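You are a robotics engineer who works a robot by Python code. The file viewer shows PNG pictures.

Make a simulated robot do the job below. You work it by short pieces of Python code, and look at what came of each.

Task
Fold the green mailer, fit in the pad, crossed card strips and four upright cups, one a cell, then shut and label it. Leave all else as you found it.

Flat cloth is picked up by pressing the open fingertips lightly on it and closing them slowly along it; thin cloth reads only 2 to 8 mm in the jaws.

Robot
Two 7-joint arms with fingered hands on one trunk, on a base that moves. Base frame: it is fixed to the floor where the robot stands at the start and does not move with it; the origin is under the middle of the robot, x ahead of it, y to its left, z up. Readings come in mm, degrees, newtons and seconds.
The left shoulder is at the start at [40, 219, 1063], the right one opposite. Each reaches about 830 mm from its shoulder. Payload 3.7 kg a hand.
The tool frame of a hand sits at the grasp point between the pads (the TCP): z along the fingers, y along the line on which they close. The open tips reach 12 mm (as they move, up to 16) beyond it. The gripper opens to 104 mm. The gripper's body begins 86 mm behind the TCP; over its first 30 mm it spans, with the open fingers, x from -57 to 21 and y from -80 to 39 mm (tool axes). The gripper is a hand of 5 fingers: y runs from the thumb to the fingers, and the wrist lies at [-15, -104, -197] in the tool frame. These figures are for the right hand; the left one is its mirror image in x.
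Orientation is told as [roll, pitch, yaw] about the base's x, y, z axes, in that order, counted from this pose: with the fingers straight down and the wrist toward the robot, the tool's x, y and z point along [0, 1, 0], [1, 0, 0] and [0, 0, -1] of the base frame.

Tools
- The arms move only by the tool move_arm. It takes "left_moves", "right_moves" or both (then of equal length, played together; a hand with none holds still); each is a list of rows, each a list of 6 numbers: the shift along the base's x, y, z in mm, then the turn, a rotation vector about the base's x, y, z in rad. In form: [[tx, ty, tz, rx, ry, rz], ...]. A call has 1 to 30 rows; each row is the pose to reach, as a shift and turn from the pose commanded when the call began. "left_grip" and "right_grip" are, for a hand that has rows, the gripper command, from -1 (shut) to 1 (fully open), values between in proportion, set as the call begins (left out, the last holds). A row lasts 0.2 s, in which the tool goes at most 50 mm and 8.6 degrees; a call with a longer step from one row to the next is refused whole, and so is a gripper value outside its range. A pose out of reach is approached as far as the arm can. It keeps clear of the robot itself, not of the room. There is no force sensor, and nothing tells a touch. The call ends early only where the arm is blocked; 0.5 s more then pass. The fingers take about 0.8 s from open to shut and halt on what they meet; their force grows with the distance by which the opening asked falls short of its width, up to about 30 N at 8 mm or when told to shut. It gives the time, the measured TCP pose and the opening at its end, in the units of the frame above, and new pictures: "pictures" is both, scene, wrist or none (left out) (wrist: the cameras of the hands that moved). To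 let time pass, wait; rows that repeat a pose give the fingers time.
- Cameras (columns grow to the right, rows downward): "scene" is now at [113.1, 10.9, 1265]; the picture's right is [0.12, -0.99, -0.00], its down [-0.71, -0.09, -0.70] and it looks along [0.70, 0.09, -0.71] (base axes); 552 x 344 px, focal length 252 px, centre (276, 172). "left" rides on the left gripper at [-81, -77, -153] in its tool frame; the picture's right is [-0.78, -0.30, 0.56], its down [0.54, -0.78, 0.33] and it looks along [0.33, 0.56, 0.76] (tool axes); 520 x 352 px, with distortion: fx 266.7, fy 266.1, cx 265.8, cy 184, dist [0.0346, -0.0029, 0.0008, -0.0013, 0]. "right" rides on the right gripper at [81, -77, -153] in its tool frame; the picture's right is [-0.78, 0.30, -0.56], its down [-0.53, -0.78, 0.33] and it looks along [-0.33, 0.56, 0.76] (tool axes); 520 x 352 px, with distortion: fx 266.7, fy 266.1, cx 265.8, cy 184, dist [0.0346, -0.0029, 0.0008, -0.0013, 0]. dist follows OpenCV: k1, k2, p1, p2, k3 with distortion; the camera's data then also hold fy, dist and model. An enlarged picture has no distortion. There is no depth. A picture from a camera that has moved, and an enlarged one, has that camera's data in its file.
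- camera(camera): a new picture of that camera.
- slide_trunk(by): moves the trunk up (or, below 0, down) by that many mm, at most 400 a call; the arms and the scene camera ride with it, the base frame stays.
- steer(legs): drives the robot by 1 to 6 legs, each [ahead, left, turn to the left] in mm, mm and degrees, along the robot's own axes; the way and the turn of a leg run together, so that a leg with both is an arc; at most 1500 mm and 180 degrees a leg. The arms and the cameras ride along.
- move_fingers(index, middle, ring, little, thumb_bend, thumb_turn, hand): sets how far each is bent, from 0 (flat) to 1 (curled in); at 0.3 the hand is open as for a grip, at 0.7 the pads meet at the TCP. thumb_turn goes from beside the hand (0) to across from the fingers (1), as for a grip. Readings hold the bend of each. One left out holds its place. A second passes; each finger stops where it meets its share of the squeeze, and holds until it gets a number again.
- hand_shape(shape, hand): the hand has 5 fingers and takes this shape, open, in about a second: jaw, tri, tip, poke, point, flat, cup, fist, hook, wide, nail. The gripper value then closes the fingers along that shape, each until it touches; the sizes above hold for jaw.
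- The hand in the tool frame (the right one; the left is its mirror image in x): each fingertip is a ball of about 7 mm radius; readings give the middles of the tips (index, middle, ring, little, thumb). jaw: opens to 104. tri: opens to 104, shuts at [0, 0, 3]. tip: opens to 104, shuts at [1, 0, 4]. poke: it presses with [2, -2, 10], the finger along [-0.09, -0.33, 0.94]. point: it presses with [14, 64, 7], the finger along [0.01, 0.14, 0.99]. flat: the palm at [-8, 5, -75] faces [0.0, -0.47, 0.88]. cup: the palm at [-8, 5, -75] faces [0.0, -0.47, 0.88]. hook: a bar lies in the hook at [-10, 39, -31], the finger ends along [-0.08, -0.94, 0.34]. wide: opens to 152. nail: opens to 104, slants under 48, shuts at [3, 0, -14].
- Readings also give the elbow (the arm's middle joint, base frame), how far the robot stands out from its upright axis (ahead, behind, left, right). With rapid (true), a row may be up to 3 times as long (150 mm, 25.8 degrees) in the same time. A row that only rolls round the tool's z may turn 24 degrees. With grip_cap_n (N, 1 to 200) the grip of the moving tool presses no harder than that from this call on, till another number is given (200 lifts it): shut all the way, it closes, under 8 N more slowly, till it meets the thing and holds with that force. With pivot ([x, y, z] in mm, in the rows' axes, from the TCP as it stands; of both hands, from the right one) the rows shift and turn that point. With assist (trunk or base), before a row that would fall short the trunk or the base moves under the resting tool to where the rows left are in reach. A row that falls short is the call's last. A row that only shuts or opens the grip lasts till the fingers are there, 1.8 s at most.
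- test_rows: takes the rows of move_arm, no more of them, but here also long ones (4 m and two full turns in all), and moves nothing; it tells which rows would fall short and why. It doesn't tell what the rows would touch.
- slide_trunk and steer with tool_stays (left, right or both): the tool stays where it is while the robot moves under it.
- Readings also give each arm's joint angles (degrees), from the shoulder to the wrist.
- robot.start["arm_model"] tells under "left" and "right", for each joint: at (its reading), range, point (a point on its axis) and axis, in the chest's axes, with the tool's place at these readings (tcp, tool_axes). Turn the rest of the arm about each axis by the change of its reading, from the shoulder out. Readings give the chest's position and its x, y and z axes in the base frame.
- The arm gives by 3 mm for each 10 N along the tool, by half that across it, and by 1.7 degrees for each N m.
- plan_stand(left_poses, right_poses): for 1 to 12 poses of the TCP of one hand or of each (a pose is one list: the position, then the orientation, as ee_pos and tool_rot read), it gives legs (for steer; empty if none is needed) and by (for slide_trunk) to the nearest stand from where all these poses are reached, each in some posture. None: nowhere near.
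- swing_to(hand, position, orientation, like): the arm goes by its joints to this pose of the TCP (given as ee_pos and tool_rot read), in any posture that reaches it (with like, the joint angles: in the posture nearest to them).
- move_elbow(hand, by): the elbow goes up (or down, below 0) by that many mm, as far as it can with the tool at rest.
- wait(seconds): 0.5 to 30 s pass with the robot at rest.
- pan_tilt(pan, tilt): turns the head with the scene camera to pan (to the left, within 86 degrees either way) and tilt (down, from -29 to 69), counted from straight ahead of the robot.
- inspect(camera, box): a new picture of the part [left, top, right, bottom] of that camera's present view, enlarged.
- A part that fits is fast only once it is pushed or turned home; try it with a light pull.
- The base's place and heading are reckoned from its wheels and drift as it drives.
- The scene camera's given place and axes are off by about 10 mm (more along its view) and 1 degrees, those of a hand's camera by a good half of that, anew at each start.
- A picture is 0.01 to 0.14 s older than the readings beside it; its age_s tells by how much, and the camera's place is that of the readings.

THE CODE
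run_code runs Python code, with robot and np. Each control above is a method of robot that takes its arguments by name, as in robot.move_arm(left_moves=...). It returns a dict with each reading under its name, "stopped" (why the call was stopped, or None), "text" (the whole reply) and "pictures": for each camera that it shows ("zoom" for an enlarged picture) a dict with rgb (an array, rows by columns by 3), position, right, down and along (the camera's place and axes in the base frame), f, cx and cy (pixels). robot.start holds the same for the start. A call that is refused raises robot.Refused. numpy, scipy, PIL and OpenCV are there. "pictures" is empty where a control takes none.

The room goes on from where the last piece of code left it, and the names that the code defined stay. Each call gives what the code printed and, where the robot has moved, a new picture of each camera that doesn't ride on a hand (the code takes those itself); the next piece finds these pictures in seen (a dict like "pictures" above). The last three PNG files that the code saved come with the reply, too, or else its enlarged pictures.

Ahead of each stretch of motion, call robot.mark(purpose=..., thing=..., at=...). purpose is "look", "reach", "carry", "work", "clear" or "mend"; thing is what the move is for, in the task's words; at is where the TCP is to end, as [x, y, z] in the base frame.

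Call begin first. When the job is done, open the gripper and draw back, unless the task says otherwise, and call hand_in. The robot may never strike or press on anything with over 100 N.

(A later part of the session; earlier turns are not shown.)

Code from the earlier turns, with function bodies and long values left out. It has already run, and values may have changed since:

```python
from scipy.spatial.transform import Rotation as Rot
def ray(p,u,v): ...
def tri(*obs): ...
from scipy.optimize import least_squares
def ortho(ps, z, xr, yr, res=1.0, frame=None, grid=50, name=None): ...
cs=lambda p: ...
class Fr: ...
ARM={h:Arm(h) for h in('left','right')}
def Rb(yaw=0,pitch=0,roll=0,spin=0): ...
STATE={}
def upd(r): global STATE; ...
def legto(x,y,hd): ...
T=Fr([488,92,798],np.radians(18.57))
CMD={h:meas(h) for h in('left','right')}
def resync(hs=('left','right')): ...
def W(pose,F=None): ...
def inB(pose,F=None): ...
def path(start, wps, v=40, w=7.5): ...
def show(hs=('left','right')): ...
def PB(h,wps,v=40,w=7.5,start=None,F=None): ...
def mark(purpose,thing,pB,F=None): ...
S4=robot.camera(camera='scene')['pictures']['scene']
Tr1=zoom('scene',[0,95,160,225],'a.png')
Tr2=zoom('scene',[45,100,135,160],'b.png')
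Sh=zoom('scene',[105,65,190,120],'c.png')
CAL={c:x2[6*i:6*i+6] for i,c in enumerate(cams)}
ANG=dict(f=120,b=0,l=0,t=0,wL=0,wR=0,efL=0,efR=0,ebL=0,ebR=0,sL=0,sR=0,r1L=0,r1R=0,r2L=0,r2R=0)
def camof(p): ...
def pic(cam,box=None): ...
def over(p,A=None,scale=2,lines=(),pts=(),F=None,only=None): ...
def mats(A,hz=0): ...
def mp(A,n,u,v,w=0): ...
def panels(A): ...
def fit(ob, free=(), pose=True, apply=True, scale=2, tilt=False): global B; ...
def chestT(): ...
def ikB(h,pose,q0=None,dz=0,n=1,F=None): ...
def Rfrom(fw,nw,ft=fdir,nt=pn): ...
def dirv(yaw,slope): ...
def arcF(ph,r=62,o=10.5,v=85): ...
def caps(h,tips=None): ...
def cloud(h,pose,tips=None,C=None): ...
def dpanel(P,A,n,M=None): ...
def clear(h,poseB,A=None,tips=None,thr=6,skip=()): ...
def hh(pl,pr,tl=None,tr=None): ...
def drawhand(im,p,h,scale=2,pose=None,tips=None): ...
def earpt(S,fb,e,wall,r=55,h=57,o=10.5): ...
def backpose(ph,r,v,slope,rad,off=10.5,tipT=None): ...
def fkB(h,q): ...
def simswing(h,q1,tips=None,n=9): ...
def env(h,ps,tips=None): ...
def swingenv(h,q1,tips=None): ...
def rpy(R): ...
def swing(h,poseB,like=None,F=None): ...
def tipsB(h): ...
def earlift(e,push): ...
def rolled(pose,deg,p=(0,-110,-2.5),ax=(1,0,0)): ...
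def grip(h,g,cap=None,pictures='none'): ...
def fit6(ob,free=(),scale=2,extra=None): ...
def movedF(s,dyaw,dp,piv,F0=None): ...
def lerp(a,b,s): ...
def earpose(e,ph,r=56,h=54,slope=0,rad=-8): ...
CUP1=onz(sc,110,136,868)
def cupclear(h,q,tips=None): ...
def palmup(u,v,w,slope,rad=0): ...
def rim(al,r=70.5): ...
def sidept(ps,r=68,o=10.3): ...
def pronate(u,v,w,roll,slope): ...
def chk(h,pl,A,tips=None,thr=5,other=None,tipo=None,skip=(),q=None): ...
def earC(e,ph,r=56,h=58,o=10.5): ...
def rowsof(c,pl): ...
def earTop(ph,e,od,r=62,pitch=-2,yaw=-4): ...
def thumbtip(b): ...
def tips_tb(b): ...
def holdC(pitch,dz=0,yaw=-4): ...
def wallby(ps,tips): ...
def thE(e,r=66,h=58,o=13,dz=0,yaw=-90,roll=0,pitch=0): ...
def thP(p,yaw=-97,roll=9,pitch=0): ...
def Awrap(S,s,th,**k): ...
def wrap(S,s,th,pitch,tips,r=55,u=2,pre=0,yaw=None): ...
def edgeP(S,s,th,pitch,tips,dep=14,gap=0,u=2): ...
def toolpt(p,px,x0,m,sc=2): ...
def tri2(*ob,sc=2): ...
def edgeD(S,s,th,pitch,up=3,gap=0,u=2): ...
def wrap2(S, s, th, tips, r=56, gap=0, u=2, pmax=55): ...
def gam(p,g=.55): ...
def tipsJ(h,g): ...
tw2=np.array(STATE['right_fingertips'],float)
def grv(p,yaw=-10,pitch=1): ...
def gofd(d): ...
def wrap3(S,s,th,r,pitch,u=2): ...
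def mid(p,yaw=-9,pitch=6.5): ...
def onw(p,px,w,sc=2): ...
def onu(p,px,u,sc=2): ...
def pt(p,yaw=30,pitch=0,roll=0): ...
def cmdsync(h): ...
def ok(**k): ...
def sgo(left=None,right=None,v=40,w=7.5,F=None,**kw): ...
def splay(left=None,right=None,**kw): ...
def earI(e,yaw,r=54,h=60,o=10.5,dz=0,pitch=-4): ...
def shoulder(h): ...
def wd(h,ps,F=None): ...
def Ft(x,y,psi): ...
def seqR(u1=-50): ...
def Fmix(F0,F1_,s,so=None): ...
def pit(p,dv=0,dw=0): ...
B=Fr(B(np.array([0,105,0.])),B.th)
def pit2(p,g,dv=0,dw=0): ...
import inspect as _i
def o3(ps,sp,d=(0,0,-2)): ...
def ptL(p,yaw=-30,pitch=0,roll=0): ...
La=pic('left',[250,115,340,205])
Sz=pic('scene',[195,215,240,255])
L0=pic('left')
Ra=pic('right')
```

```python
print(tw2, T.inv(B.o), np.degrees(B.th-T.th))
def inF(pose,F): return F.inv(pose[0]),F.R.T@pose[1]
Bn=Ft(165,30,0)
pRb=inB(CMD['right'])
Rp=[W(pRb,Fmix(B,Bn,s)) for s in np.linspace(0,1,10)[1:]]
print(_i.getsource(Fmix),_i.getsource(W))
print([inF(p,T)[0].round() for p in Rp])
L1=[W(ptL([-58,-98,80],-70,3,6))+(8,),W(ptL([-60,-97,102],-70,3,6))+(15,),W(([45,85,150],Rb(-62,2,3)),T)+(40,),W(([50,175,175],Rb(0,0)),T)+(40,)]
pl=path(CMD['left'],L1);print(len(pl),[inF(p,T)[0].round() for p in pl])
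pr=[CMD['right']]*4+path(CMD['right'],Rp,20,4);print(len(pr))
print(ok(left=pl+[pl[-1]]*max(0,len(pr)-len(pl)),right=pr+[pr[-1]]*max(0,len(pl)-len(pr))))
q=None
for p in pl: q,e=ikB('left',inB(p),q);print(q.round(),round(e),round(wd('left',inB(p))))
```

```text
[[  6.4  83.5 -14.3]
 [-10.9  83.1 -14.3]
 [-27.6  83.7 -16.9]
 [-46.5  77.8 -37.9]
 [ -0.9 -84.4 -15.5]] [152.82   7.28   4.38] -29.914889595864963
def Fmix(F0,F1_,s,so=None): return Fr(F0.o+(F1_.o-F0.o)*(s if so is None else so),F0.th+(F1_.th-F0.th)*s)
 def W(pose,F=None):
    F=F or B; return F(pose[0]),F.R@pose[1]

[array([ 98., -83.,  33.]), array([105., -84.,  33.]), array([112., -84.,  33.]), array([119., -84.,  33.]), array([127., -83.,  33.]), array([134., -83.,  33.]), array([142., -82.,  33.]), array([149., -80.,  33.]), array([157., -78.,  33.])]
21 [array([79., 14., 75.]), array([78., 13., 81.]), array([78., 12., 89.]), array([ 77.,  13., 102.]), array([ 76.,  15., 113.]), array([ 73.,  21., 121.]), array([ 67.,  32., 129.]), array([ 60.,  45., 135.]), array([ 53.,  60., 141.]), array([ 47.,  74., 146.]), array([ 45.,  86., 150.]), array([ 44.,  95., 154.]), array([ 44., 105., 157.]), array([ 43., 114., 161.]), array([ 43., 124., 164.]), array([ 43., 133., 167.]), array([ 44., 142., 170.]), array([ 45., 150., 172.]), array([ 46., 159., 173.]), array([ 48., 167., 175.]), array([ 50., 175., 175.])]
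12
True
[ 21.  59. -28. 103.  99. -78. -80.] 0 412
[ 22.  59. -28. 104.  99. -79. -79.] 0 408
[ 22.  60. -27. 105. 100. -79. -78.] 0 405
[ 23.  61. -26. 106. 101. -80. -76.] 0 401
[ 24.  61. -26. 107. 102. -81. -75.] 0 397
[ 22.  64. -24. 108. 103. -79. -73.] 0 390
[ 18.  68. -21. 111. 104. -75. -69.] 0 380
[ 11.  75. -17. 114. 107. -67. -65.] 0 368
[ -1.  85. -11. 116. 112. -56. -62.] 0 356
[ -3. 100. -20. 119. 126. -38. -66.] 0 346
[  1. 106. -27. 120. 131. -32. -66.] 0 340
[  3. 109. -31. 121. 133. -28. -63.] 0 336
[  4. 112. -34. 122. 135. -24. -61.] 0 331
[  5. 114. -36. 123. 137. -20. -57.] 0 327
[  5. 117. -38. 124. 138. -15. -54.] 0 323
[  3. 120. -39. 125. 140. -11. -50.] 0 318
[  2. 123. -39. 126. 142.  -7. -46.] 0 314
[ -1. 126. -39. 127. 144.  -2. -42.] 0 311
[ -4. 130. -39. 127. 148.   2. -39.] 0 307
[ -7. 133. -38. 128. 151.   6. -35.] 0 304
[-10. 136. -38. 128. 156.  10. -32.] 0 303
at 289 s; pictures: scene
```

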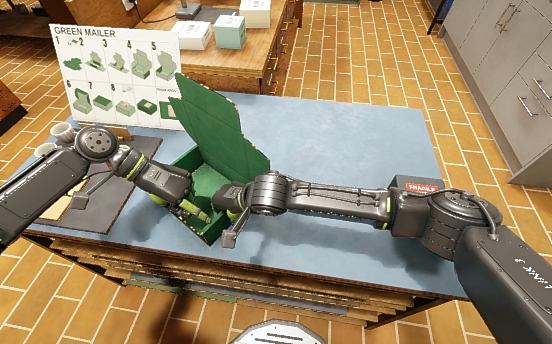

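```python
mark('carry','green mailer (square it to the table)',Bn.inv(Rp[-1][0]),Bn)
L1=[W(ptL([-58,-98,80],-70,3,6))+(9,),W(ptL([-60,-97,104],-70,3,6))+(18,),W(([78,45,140],Rb(-80,6,4)),T)+(30,),W(([75,170,165],Rb(-25,15)),T)+(40,)]
pl=path(CMD['left'],L1)
pr=[CMD['right']]*4+path(CMD['right'],Rp,20,3.5)
print(len(pl),len(pr))
splay(left=pl,right=pr)
B=Bn
S1=pic('scene');Ra=pic('right');La=pic('left')
over(S1,ANG).save('a.png');over(gam(La,.7),ANG).save('b.png');over(gam(Ra,.7),ANG).save('c.png')
```

```text
16 13
left tcpB [-149.   101.9  163.9] err [-0.4 -0.3  3.3] ang 0.3 open 0.2 bend [0.28, 1.0, 1.0, 1.0, 0.99, 0.87] q [ 35 110 -66 118 156 -12 -73]
right tcpB [ 45.8 -70.8  30.1] err [-0.3  1.3  1.6] ang 0.3 open 8.9 bend [0.64, 0.67, 0.67, 0.67, 0.72, 1.0] q [ 65  -2 -87  59  95 -48 -45]
at 292 s; pictures: scene, a.png, b.png, c.png
```

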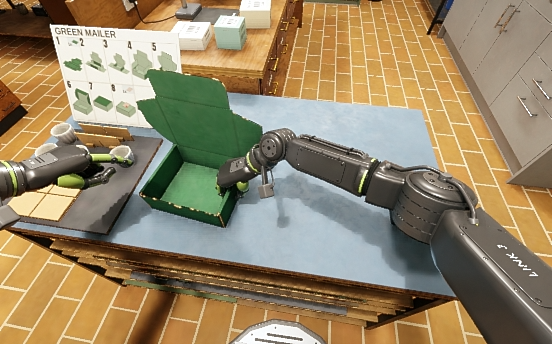

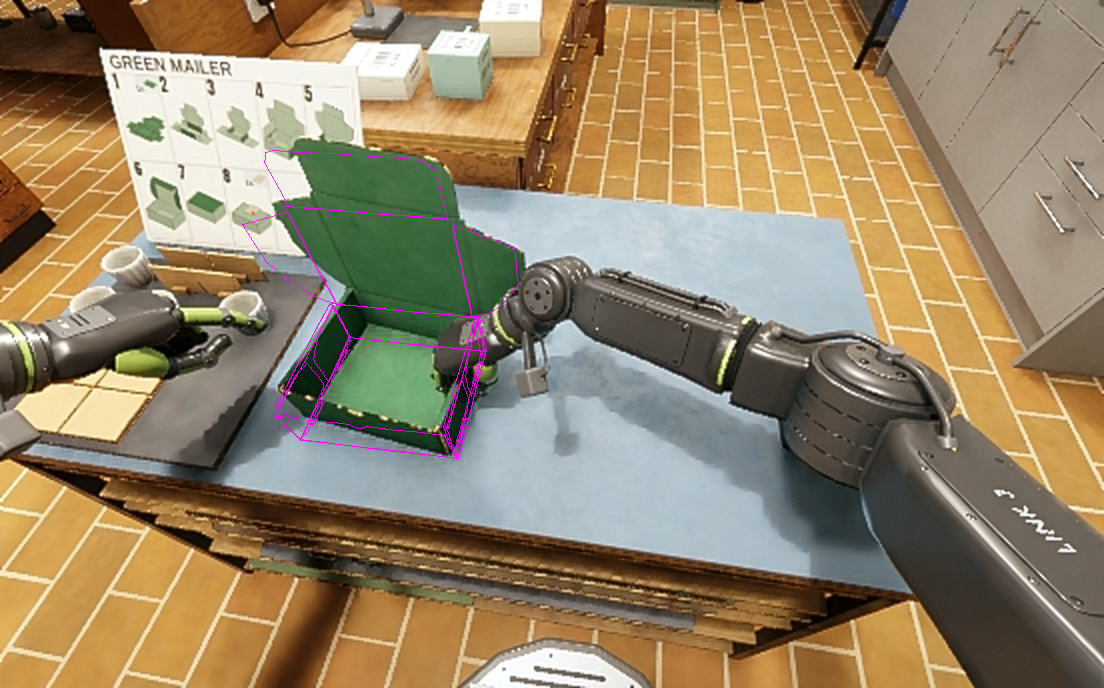

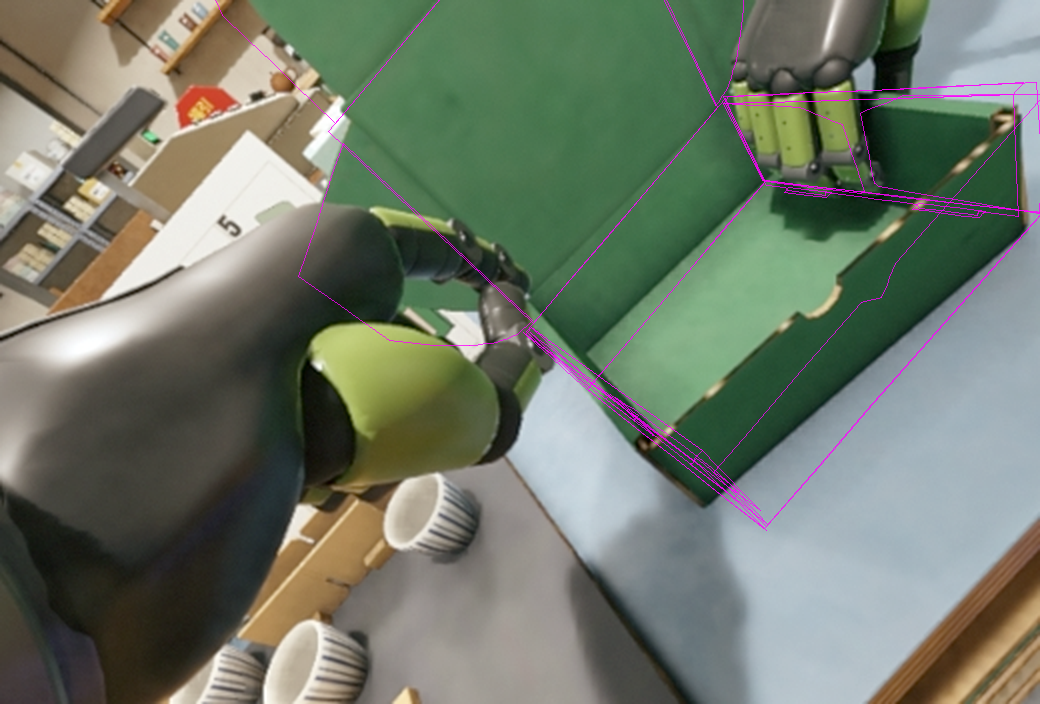

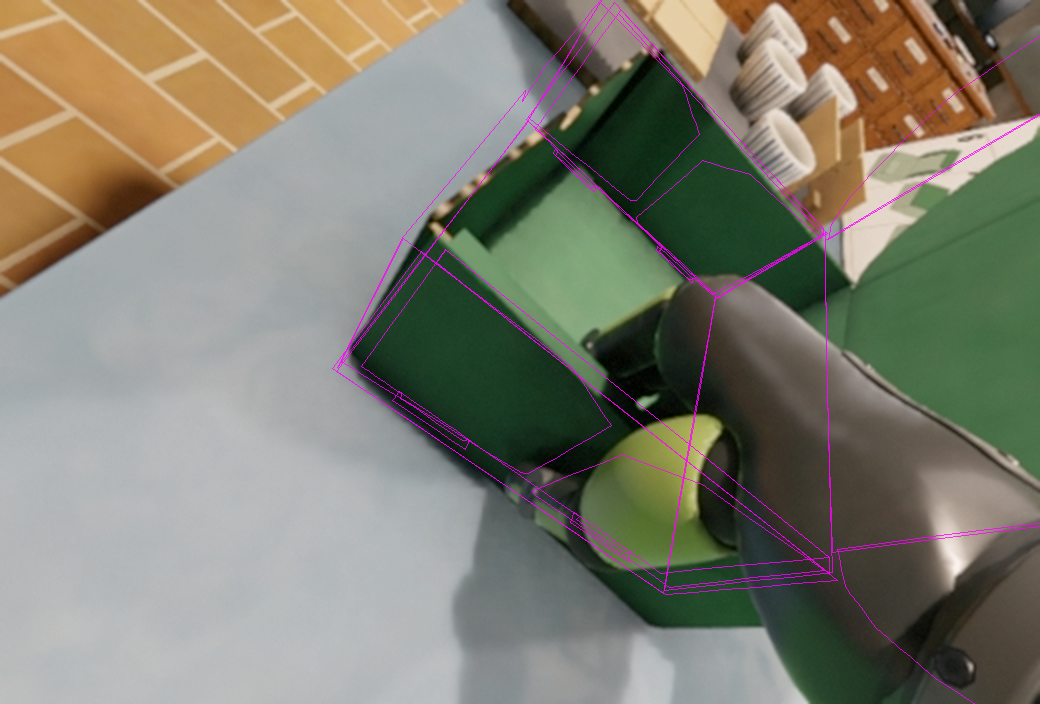

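```python
ob=[(La,'front',(-86.3,105,-2),(705,505)),(La,'front',(-164.3,105),(648,447)),(La,'front',(-164.3,-105),(1012,112)),(La,'sideR',(-87.5,-106.5,-2),(1028,222)),(La,'base',(86,99),(588,352)),(La,'front',(-164.3,10.5),(797,316)),(La,'front',(-164.3,-10.5),(838,277)),
(Ra,'front',(-164.3,105),(652,52)),(Ra,'front',(-164.3,-105),(435,214)),(Ra,'sideR',(-87.5,-106.5,-2),(351,352)),(Ra,'sideR',(87.5,-106.5,-2),(652,625)),(Ra,'back',(165,100),(850,285)),(S1,'wingL',(300,165),(274,205)),(S1,'wingR',(300,-165),(522,252))]
A_,F_,x_=fit6(ob,free=('f','b'))
print(tipsB('right').round())
```

```text
pose [16.7 -2.1 -1.9 -0.6  0.5 -8.8] {'f': np.float64(85.6), 'b': np.float64(91.3)} res [3.2 2.5 2.6 3.4 1.4 2.2 1.3 2.4 2.1 0.9 2.9 2.9 1.3 0.9]
[[ -13.  -92.   27.]
 [   3.  -94.   28.]
 [  19.  -92.   30.]
 [  33.  -90.   43.]
 [  -8. -113.   28.]]
at 292 s; pictures: none, as the robot has not moved
```

```python
fit(ob,free=('f','b'))
mark('clear','right wall of the mailer',[-10,-105,120])
pRc=inB(CMD['right'])
sgo(right=[(pRc[0]+[0,1,0.5],pRc[1],.3)],rg=-.25,grip_cap_n=200)
La=pic('left',[330,30,520,150]);Ra=pic('right');Sz=pic('scene',[130,130,280,240])
over(Sz,ANG).save('a.png');over(gam(La,.6),None).save('b.png');over(gam(Ra,.7),ANG).save('c.png');print(tipsB('right').round())
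```

```text
shift [16.2 -1.5] turn -8.74 {'f': np.float64(86.4), 'b': np.float64(91.3)} res [2.4 1.8 3.3 3.9 1.1 3.3 1.  4.2 1.4 1.5 2.8 3.6 2.  1.4]
right tcpB [  -7.6 -108.6   27.6] err [ 0.3 -0.5 -1.4] ang 0.2 open 39.1 bend [0.55, 0.55, 0.55, 0.56, 0.54, 1.0] q [ 65  -2 -87  59  94 -48 -45]
[[ -19.  -84.   26.]
 [  -4.  -80.   25.]
 [  13.  -76.   29.]
 [  27.  -73.   41.]
 [  -2. -135.   23.]]
at 295 s; pictures: scene, a.png, b.png, c.png
```

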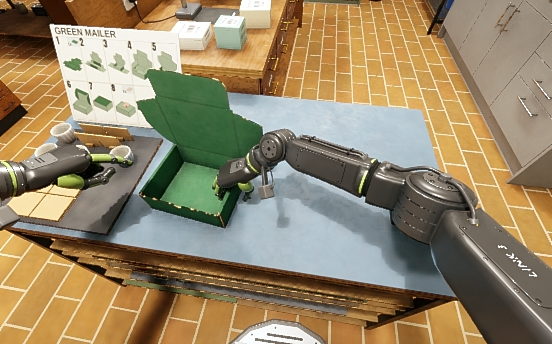

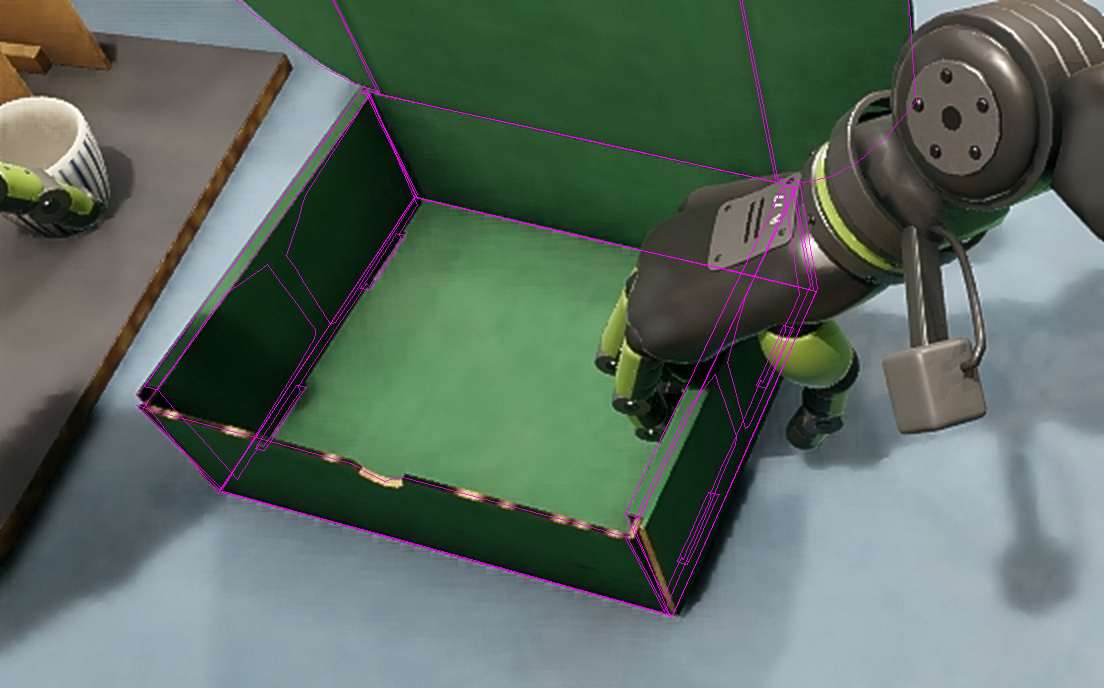

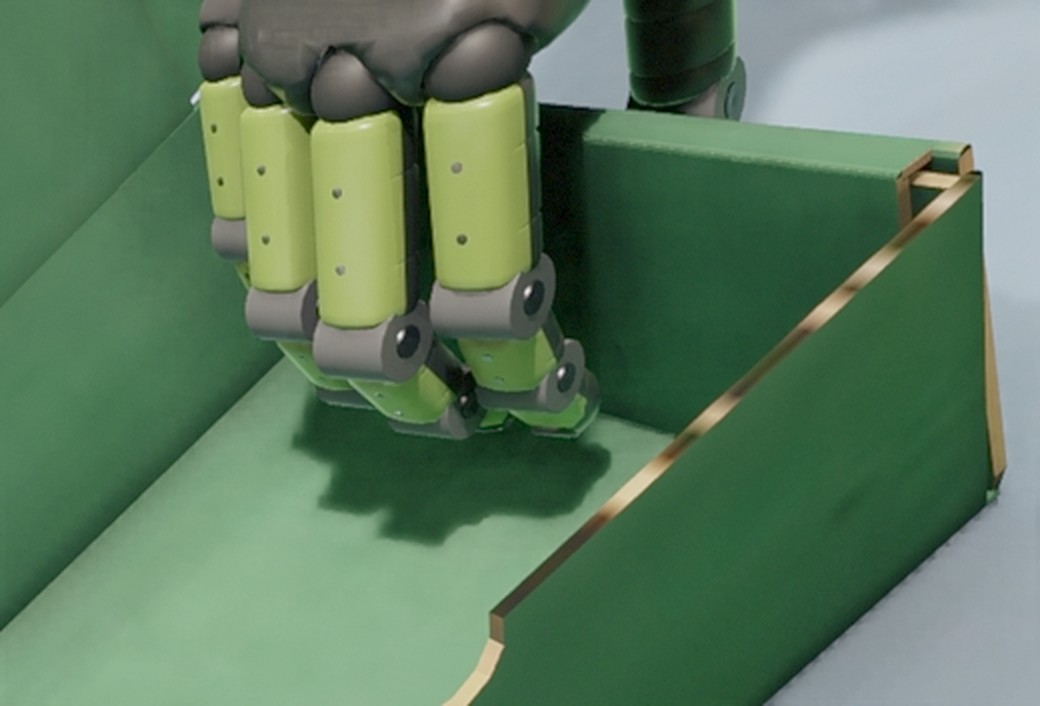

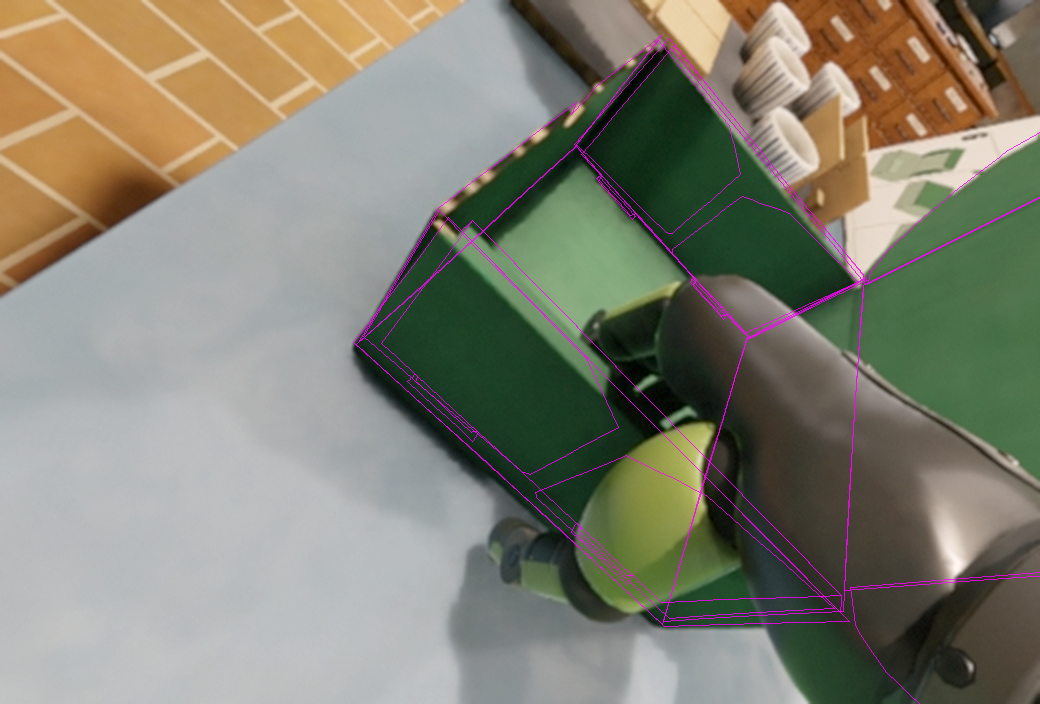

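```python
print(STATE['stands out'],STATE['trunk travel left (down, up)'],STATE['chest position'],STATE['chest axes'])
print(ARM['left'].rng)
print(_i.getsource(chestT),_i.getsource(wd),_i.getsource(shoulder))
def stand(x,y,psi,dz=0):
    # chest pose if the robot stood at T(x,y) with heading psi to the table
    c,A=chestT();x0,y0,h0=STATE['robot x, y, heading'];o=T(np.array([x,y,0.]));Rz=Rot.from_euler('z',np.degrees(T.th)+psi-h0,degrees=True).as_matrix()
    return Rz@(c-[x0,y0,0])+[o[0],o[1],dz],Rz@A
def ikS(h,pw,st,q0):
    c,A=st;return ARM[h].ik(A.T@(pw[0]-c),A.T@pw[1],np.array(q0,float))
keys=[('pad',W(([112,449,8],Rb(0,0)),T)),('padup',W(([100,400,110],Rb(0,5)),T)),('padin',W(([0,0,20],Rb(0,12)))),('strip',W(([335,385,62],Rb(0,5)),T)),('stripup',W(([335,385,150],Rb(0,5)),T)),('stripin',W(([0,0,60],Rb(0,5)))),('strip2in',W(([0,0,60],Rb(-90,5)))),('strip2up',W(([0,0,140],Rb(-90,5)))),('cupC',W(([314,510,55],Rb(0,10)),T))]
for S_ in [(-298,100,-9),(-298,30,0),(-340,60,-5),(-340,100,-9)]:
    st=stand(*S_);print(S_)
    for n,pw in keys:
        q,e=ikS('left',pw,st,[30,50,-40,100,110,-60,-40]);print('  ',n,q.round(),round(e))
```

```text
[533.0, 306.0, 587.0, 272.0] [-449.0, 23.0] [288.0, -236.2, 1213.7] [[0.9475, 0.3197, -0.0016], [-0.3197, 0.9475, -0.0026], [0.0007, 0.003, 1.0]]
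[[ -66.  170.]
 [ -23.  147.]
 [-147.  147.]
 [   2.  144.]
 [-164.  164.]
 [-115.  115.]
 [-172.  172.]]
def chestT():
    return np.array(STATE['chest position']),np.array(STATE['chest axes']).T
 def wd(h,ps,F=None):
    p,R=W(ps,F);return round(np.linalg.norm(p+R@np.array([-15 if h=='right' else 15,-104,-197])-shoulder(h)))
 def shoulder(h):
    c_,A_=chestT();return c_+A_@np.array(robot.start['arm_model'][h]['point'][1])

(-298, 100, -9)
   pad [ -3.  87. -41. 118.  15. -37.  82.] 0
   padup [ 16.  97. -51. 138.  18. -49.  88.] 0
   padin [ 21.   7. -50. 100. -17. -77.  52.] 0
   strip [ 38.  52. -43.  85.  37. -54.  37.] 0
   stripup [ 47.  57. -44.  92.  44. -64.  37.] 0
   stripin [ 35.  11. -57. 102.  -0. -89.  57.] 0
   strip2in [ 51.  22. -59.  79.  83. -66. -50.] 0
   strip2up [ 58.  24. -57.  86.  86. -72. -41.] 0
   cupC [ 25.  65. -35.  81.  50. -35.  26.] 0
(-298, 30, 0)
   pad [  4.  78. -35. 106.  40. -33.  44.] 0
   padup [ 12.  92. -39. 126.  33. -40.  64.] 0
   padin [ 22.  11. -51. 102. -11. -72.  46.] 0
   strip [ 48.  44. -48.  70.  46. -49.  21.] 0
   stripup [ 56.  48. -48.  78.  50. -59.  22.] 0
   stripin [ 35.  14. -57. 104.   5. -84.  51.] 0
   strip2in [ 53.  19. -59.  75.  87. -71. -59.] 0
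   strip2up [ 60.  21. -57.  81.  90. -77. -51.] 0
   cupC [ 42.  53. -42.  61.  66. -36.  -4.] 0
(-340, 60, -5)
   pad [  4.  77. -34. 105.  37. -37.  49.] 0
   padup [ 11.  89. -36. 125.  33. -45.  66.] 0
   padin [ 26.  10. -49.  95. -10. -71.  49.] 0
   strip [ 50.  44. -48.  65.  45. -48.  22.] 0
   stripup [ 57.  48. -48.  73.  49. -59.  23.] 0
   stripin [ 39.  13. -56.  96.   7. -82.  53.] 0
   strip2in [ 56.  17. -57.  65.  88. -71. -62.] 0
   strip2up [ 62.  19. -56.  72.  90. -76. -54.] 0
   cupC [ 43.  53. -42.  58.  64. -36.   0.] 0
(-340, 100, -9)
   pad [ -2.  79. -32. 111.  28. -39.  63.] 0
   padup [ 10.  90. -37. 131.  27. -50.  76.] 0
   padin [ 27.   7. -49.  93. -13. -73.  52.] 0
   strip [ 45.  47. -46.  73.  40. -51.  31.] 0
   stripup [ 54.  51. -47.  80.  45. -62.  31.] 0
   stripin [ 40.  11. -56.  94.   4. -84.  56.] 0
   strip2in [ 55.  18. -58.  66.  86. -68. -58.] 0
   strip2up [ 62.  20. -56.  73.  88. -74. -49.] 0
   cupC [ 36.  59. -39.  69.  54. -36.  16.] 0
at 295 s; pictures: none, as the robot has not moved
```

```python
trc=np.array(STATE['right_fingertips'])
Rw=[([-8,-106,50],Rb(96,3),20),([-12,-108,102],Rb(92,4),35),([-45,-185,135],Rb(60,8),40)]
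pr=PB('right',Rw);chk('right',pr,ANG,trc,6)
splay(right=pr)
mark('reach','pad on the tray',[75,480,165],T)
r=upd(robot.steer(legs=[[0,310,0]],tool_stays='right'));resync();print(r['text'][:400]);show()
print(STATE['robot x, y, heading'],T.inv(np.r_[STATE['robot x, y, heading'][:2],0]))
r=upd(robot.pan_tilt(pan=20,tilt=52))
S5=pic('scene');La=pic('left');Ra=pic('right')
over(S5,ANG).save('a.png');over(gam(La,.8),None).save('b.png');over(gam(Ra,.7),ANG).save('c.png')
```

```text
right 9 end q [ 72.  19. -90. 113.  39. -59.  52.]
right tcpB [ -45.3 -183.7  136. ] err [-0.3  1.3  1. ] ang 0.3 open 39.1 bend [0.55, 0.55, 0.55, 0.55, 0.54, 1.0] q [ 72  19 -90 113  38 -60  52]
clock: 304.4
left_ee_pos: [404.2, 577.7, 966.6]
left_tool_rot: [0.2, -15.0, -6.5]
left_opening: 0.2
left_shape: point
left_bend: [0.28, 1.0, 1.0, 1.0, 0.99, 0.87]
left_fingertips: [[-14.2, 62.7, 0.7], [9.7, -6.8, -57.3], [25.2, -9.2, -62.9], [37.0, -10.3, -67.7], [-19.3, 31.3, -27.3]]
left_joint angles: [34.8, 110.0, -65.9, 117.4, 155.9, -12.4, -72.3]
left_elbow: [12.2, 554.3, 1290.2]
right_ee_pos
left tcpB [-174.4  437.2  164.2] err [0. 0. 0.] ang 0.0 open 0.2 bend [0.28, 1.0, 1.0, 1.0, 0.99, 0.87] q [ 35 110 -66 117 156 -12 -72]
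right tcpB [ -48.2 -178.3  135.8] err [0. 0. 0.] ang 0.0 open 39.1 bend [0.55, 0.55, 0.55, 0.55, 0.54, 1.0] q [ 79  76 -97 124  79 -32  -3]
[187.6, 61.9, 18.6] [-294.35   67.13 -798.  ]
at 306 s; pictures: scene, a.png, b.png, c.png
```

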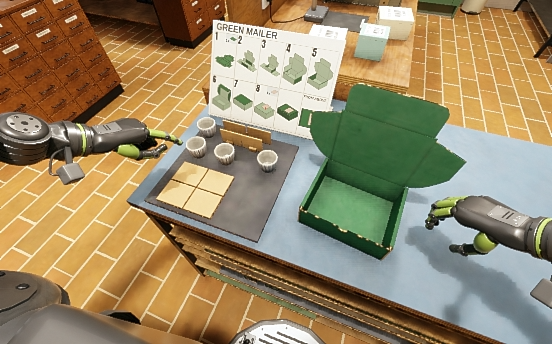

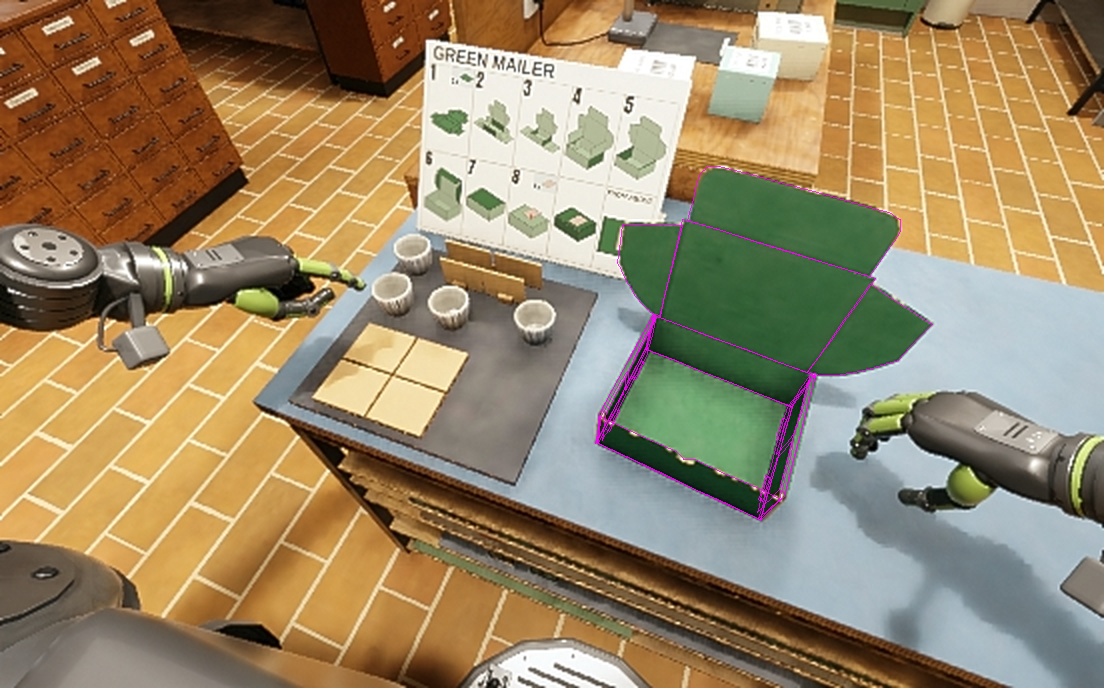

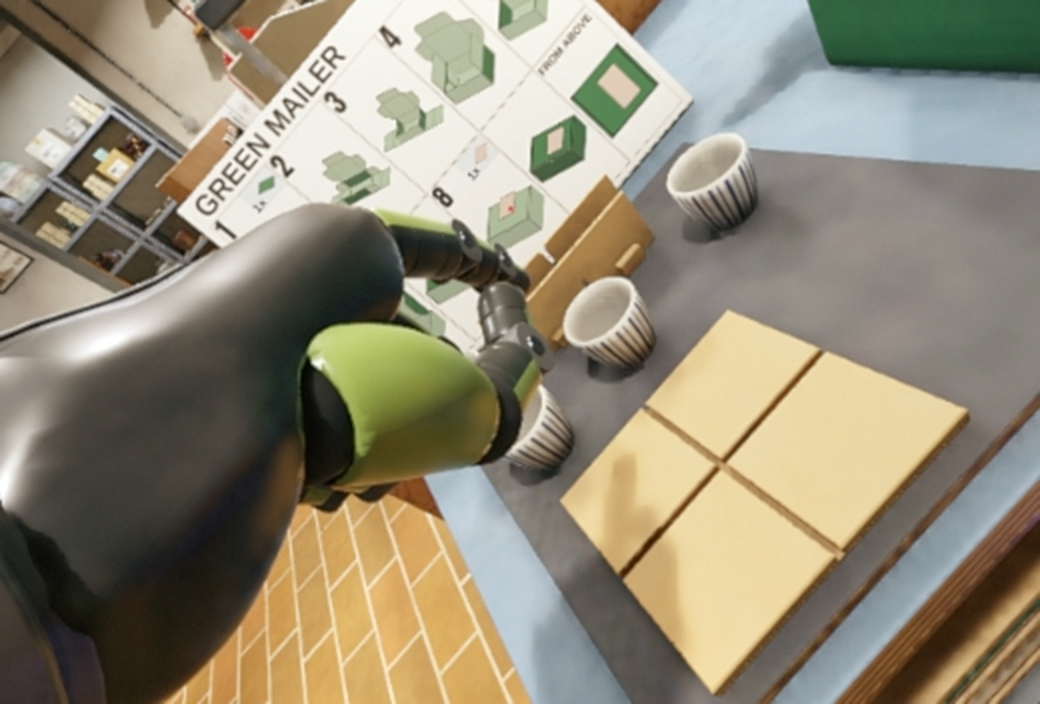

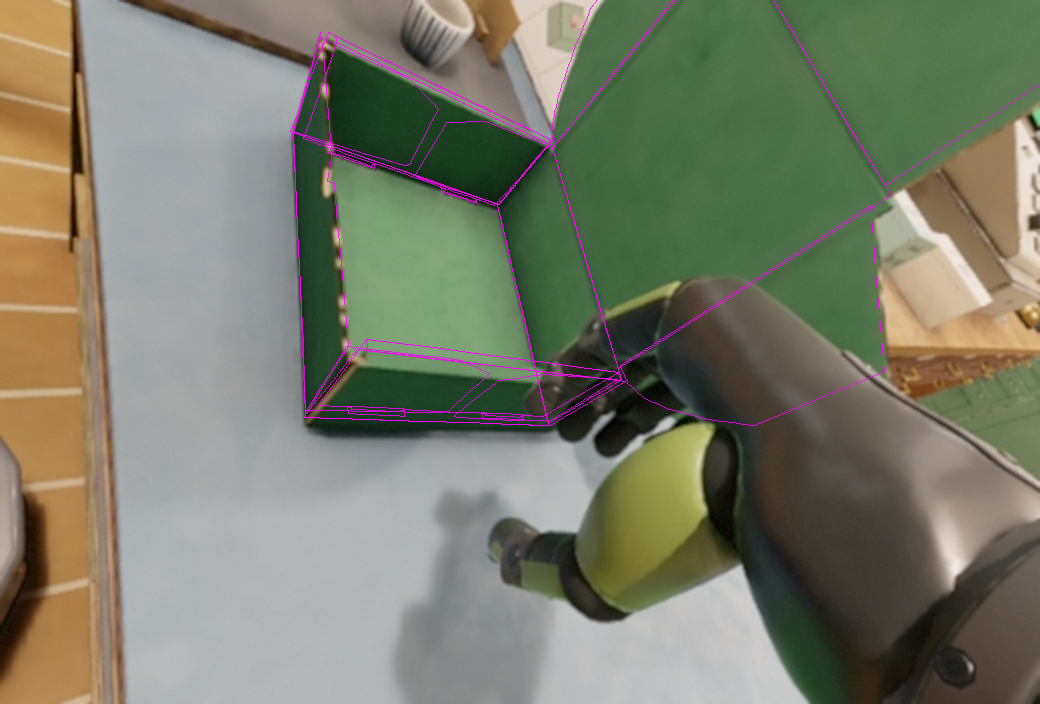

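```python
Sp=pic('scene',[145,135,255,225]);Lp=pic('left',[255,135,505,352]);Sc=pic('scene',[175,108,295,183])
over(Sp,None).save('a.png');over(Lp,None).save('b.png');over(Sc,None).save('c.png')
```

```text
at 306 s; pictures: a.png, b.png, c.png
```

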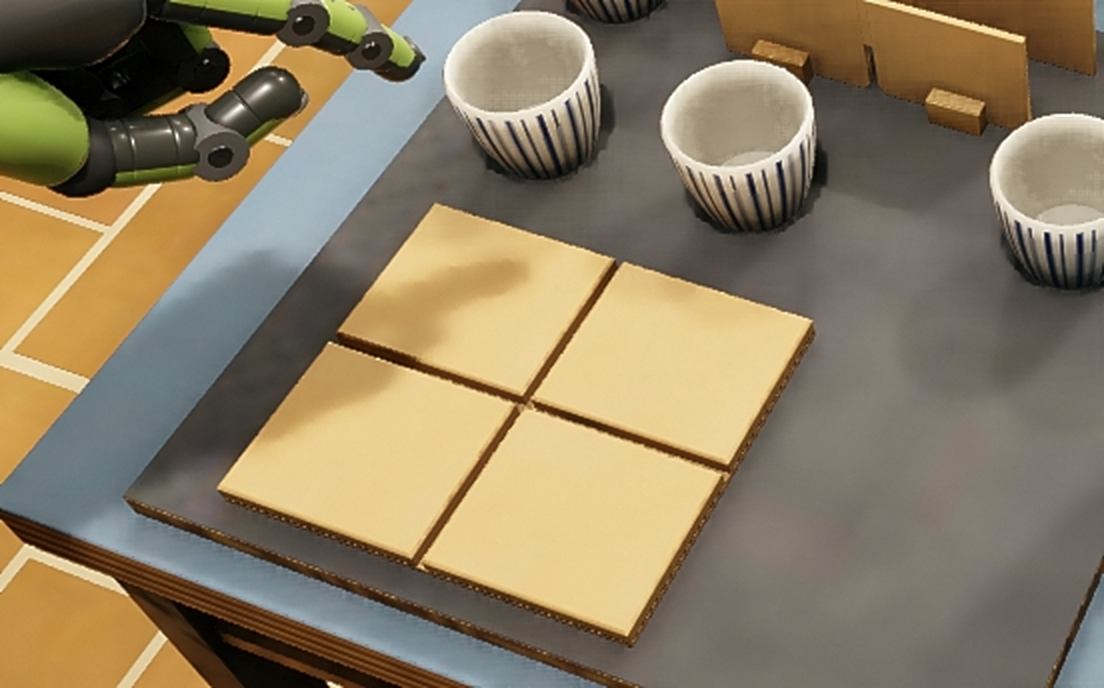

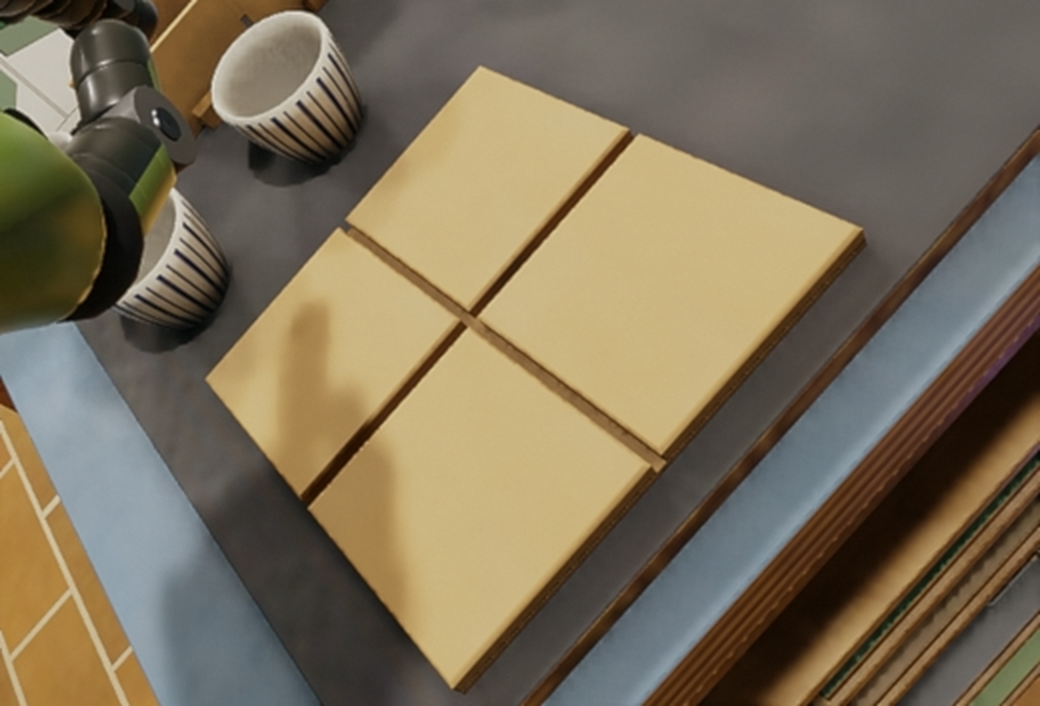

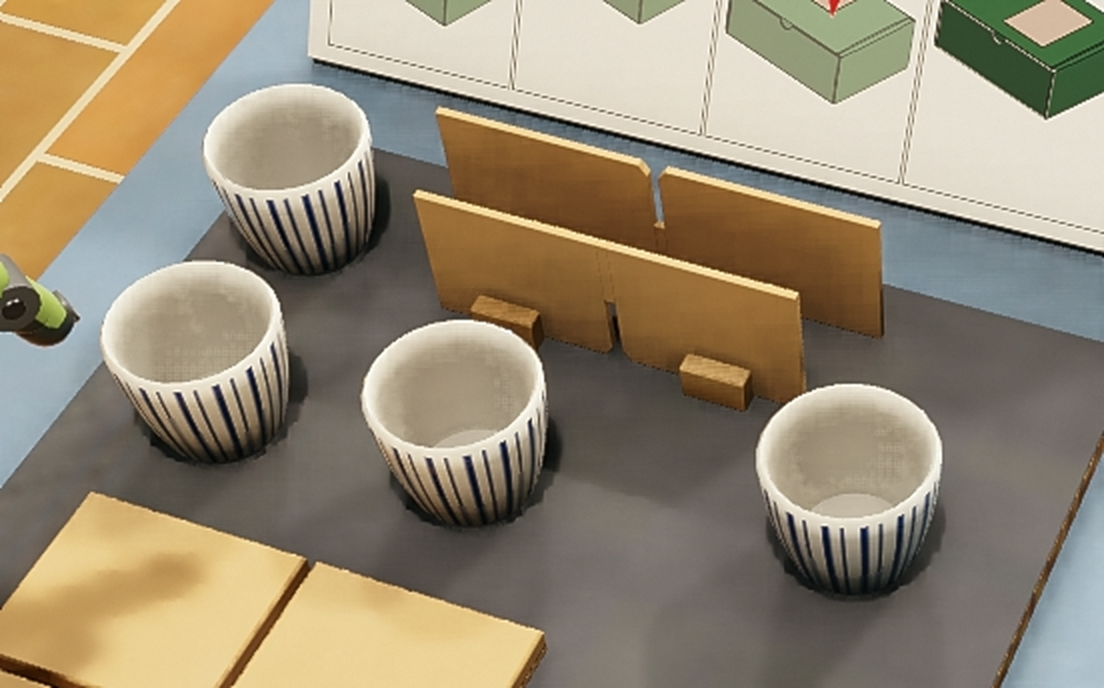

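```python
def tT(*ob,F=None):
    F=F or T
    X,res=tri(*[(p,px[0]/2,px[1]/2) for p,px in ob]);return F.inv(X).round(1),res
def onz(p,px,z,F=None,sc=2):
    F=F or T;o,d=ray(p,px[0]/sc,px[1]/sc);o=F.inv(o);d=F.R.T@d;return o+d*(z-o[2])/d[2]
T1=cs(Tr1);T2=cs(Tr2)
C={'BL':((436,204),(206,379),(113,326)),'BR':((812,320),(480,66),(399,360)),'FR':((628,636),(863,229),(214,599)),'FL':((218,489),(453,689),None)}
for k,(a,b,c) in C.items(): print(k,tT((Sp,a),(Lp,b)),tT((Lp,b),(T1,c)) if c else '',tT((Sp,a),(T1,c)) if c else '')
for z in(15,18,21):
    P=np.array([onz(Lp,C[k][1],z) for k in C]);Q=np.array([onz(Sp,C[k][0],z) for k in C])
    print(z,np.linalg.norm(P-np.roll(P,1,0),axis=1).round(1),P.mean(0).round(1),np.linalg.norm(Q-np.roll(Q,1,0),axis=1).round(1),Q.mean(0).round(1))
# strips
for n,a,b in [('rear TL',(438,108),(270,89)),('rear TR',(880,222),(856,146)),('rear BR',(882,336),(953,310)),('front TL',(415,191),(213,194)),('front TR',(798,293),(722,246))]:
    print(n,tT((Sc,a),(T2,b)))
print(tT((Sc,(880,222)),(La,(604,176))),tT((Sc,(798,293)),(La,(620,191))))
```

```text
BL (array([181.3, 523.2,  21.7]), [0.5, 0.5]) (array([181.5, 523.1,  22.8]), [1.4, 1.4]) (array([181.2, 521.9,  24.4]), [0.8, 0.8])
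BR (array([176.9, 357.9,  22.9]), [0.6, 0.6]) (array([177.4, 358. ,  23.8]), [1.5, 1.5]) (array([177.3, 357.3,  25.1]), [0.9, 0.9])
FR (array([ 37.6, 360.6,  22.6]), [0.8, 0.8]) (array([ 39.2, 359.8,  21. ]), [1.7, 1.7]) (array([ 40.9, 362.5,  18.9]), [1.0, 1.0])
FL (array([ 41.7, 526.1,  21.6]), [0.9, 0.9])  
15 [143.7 169.8 143.8 169.9] [113.2 441.   15. ] [140.9 166.9 141.1 167.1] [113.8 446.4  15. ]
18 [142.1 167.9 142.2 168. ] [111.3 441.3  18. ] [140.2 166.  140.4 166.2] [112.3 444.6  18. ]
21 [140.5 166.1 140.6 166.1] [109.4 441.6  21. ] [139.5 165.2 139.7 165.4] [110.8 442.8  21. ]
rear TL (array([343.8, 468.8,  68.5]), [0.6, 0.6])
rear TR (array([340. , 303.7,  68.5]), [0.7, 0.7])
rear BR (array([338.2, 303.9,  15. ]), [0.2, 0.2])
front TL (array([304.1, 457.6,  68. ]), [0.5, 0.5])
front TR (array([300.4, 317.6,  68.4]), [0.5, 0.5])
(array([341.7, 304.5,  65.2]), [0.5, 0.5]) (array([300.2, 317.7,  68. ]), [0.0, 0.0])
at 306 s; pictures: none, as the robot has not moved
```

```python
Lg=pic('left',[395,255,445,295]);Ls=pic('left',[255,75,345,185]);Ss=pic('scene',[226,118,272,152])
over(gam(Lg,.7),None).save('a.png');over(gam(Ls,.8),None).save('b.png');over(gam(Ss,.8),None).save('c.png')
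```

```text
at 306 s; pictures: a.png, b.png, c.png
```

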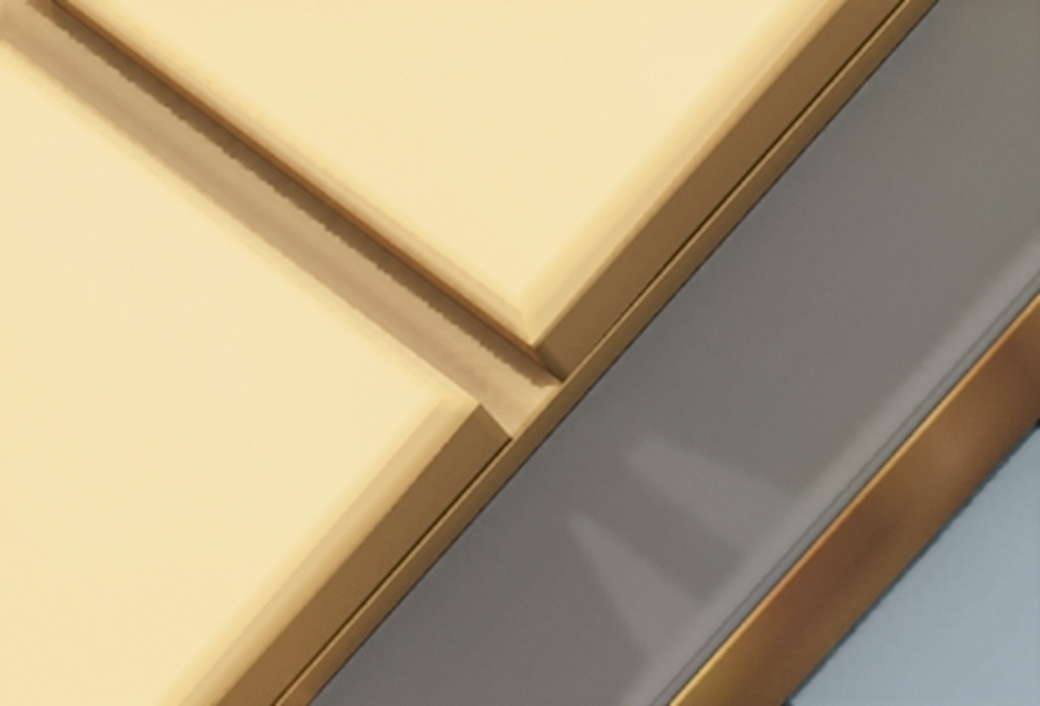

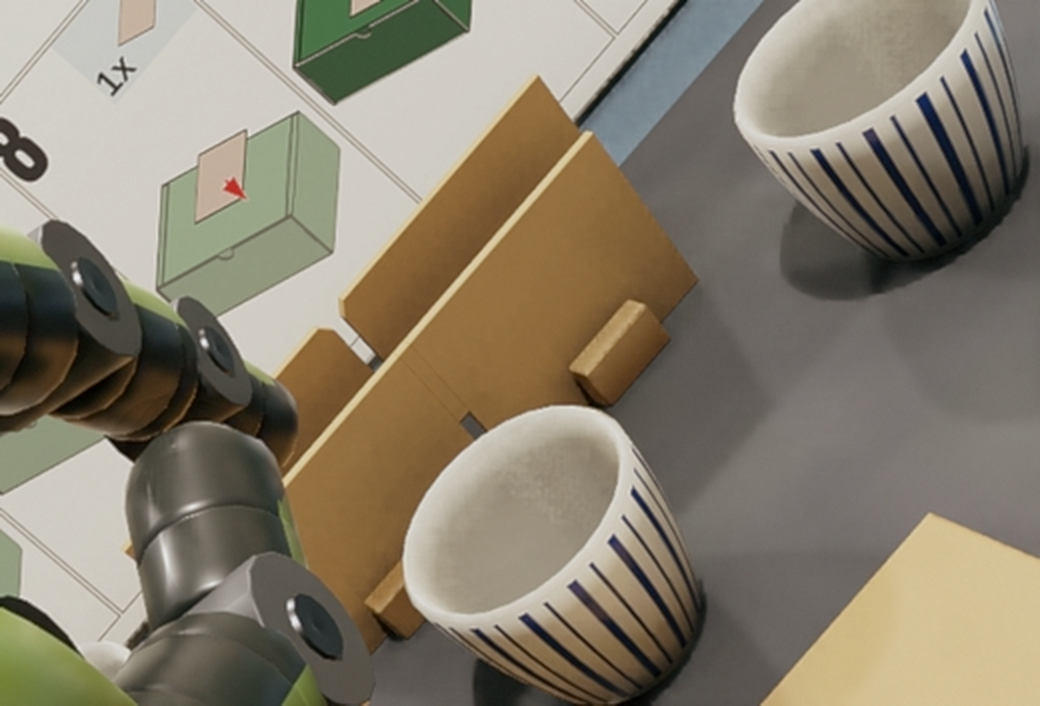

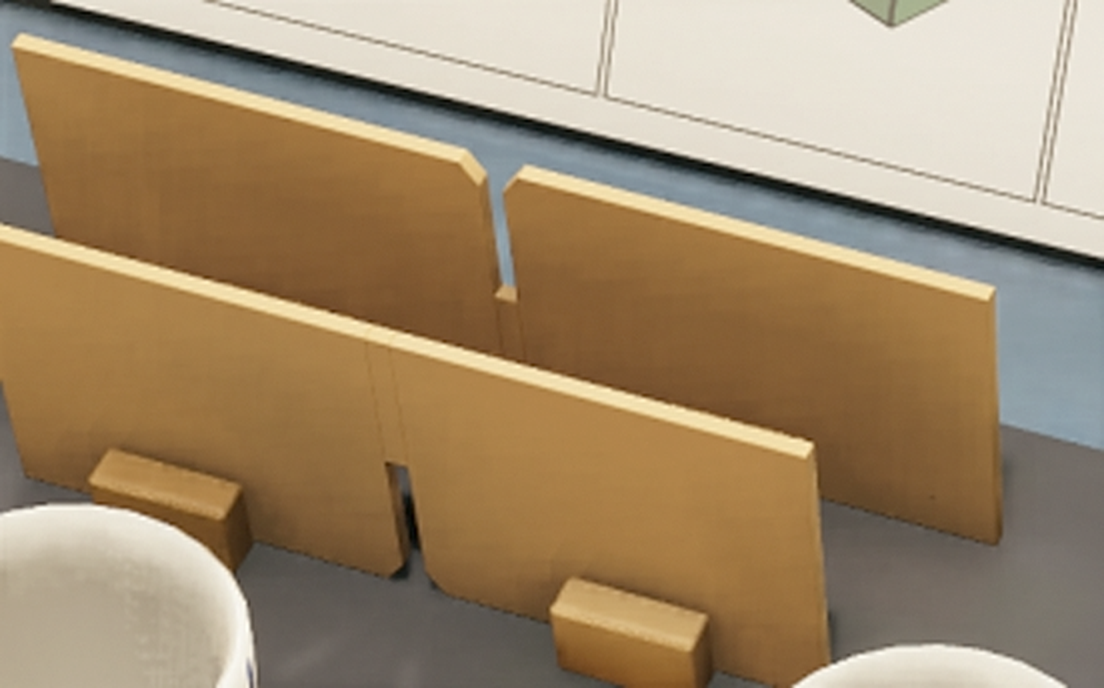

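```python
a=onz(Lg,(535,346),22);b=onz(Lg,(478,403),22);print(a,b,np.linalg.norm(a-b))
def depth(p,px,top,F=T):
    o,d=ray(p,px[0]/2,px[1]/2);o=F.inv(o);d=F.R.T@d;t=np.dot(top[:2]-o[:2],d[:2])/np.dot(d[:2],d[:2]);return (o+d*t-top).round(1)
print(depth(Lg,(562,381),a),depth(Lg,(574,397),a),depth(Lg,(511,439),b))
print('strip th',np.linalg.norm(onz(Ss,(994,286),68.5)-onz(Ss,(990,301),68.5)),'slot',np.linalg.norm(onz(Ss,(468,150),68.5)-onz(Ss,(525,165),68.5)),np.linalg.norm(onz(Ss,(366,338),68.5)-onz(Ss,(389,344),68.5)))
def rimfit(obs,x0,F=T):
    def rs(x):
        r=[]
        for p,pxs in obs:
            for px in pxs: r.append(np.linalg.norm(onz(p,px,x[2],F)[:2]-x[:2])-x[3])
        return r
    s=least_squares(rs,np.array(x0,float));return s.x.round(1),np.abs(s.fun).max().round(1)
print(rimfit([(Sc,[(756,458),(850,384),(942,455),(850,531)]),(T2,[(632,470),(790,344),(895,400),(740,520)]),(Ls,[(735,100),(790,152),(900,110)])],[240,270,68,27]))
print(rimfit([(Sc,[(362,400),(465,320),(546,385),(450,459)]),(T2,[(88,468),(265,342),(358,392),(190,518)]),(Ls,[(403,560),(560,405),(635,460),(480,626)])],[230,400,68,27]))
print(rimfit([(Sc,[(102,340),(205,261),(283,318),(180,393)]),(T1,[(92,230),(180,174),(222,196),(135,257)])],[226,490,68,27]))
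print(rimfit([(Sc,[(203,148),(300,84),(372,132),(275,200)]),(T1,[(188,112),(265,66),(307,84),(228,137)])],[310,505,68,27]))
print([tT((Sp,(126,497)),(La,(0,0)))] and '', onz(Sp,(126,497),13), onz(Lp,(520,706),13))
over(S5,None,pts=[T(np.array(p,float)) for p in [(0,0,2),(0,300,2),(0,580,2)]]).save('a.png')
```

```text
[ 38.79 441.27  22.  ] [ 39.08 445.25  22.  ] 3.9927457112483955
[ 0.   0.1 -5.3] [ 0.   0.2 -7.7] [-0.  -0.  -5.8]
strip th 3.267659848285837 slot 9.687465130990162 3.783688745978622
(array([246.5, 280.1,  61.5,  29.4]), np.float64(2.4))
(array([231.8, 408.6,  61.8,  29.4]), np.float64(2.2))
(array([228.5, 500.6,  62.4,  29.8]), np.float64(1.6))
(array([316.5, 514. ,  63.5,  29.9]), np.float64(1.7))
 [ 32.37 561.96  13.  ] [ 29.09 516.91  13.  ]
at 306 s; pictures: a.png
```

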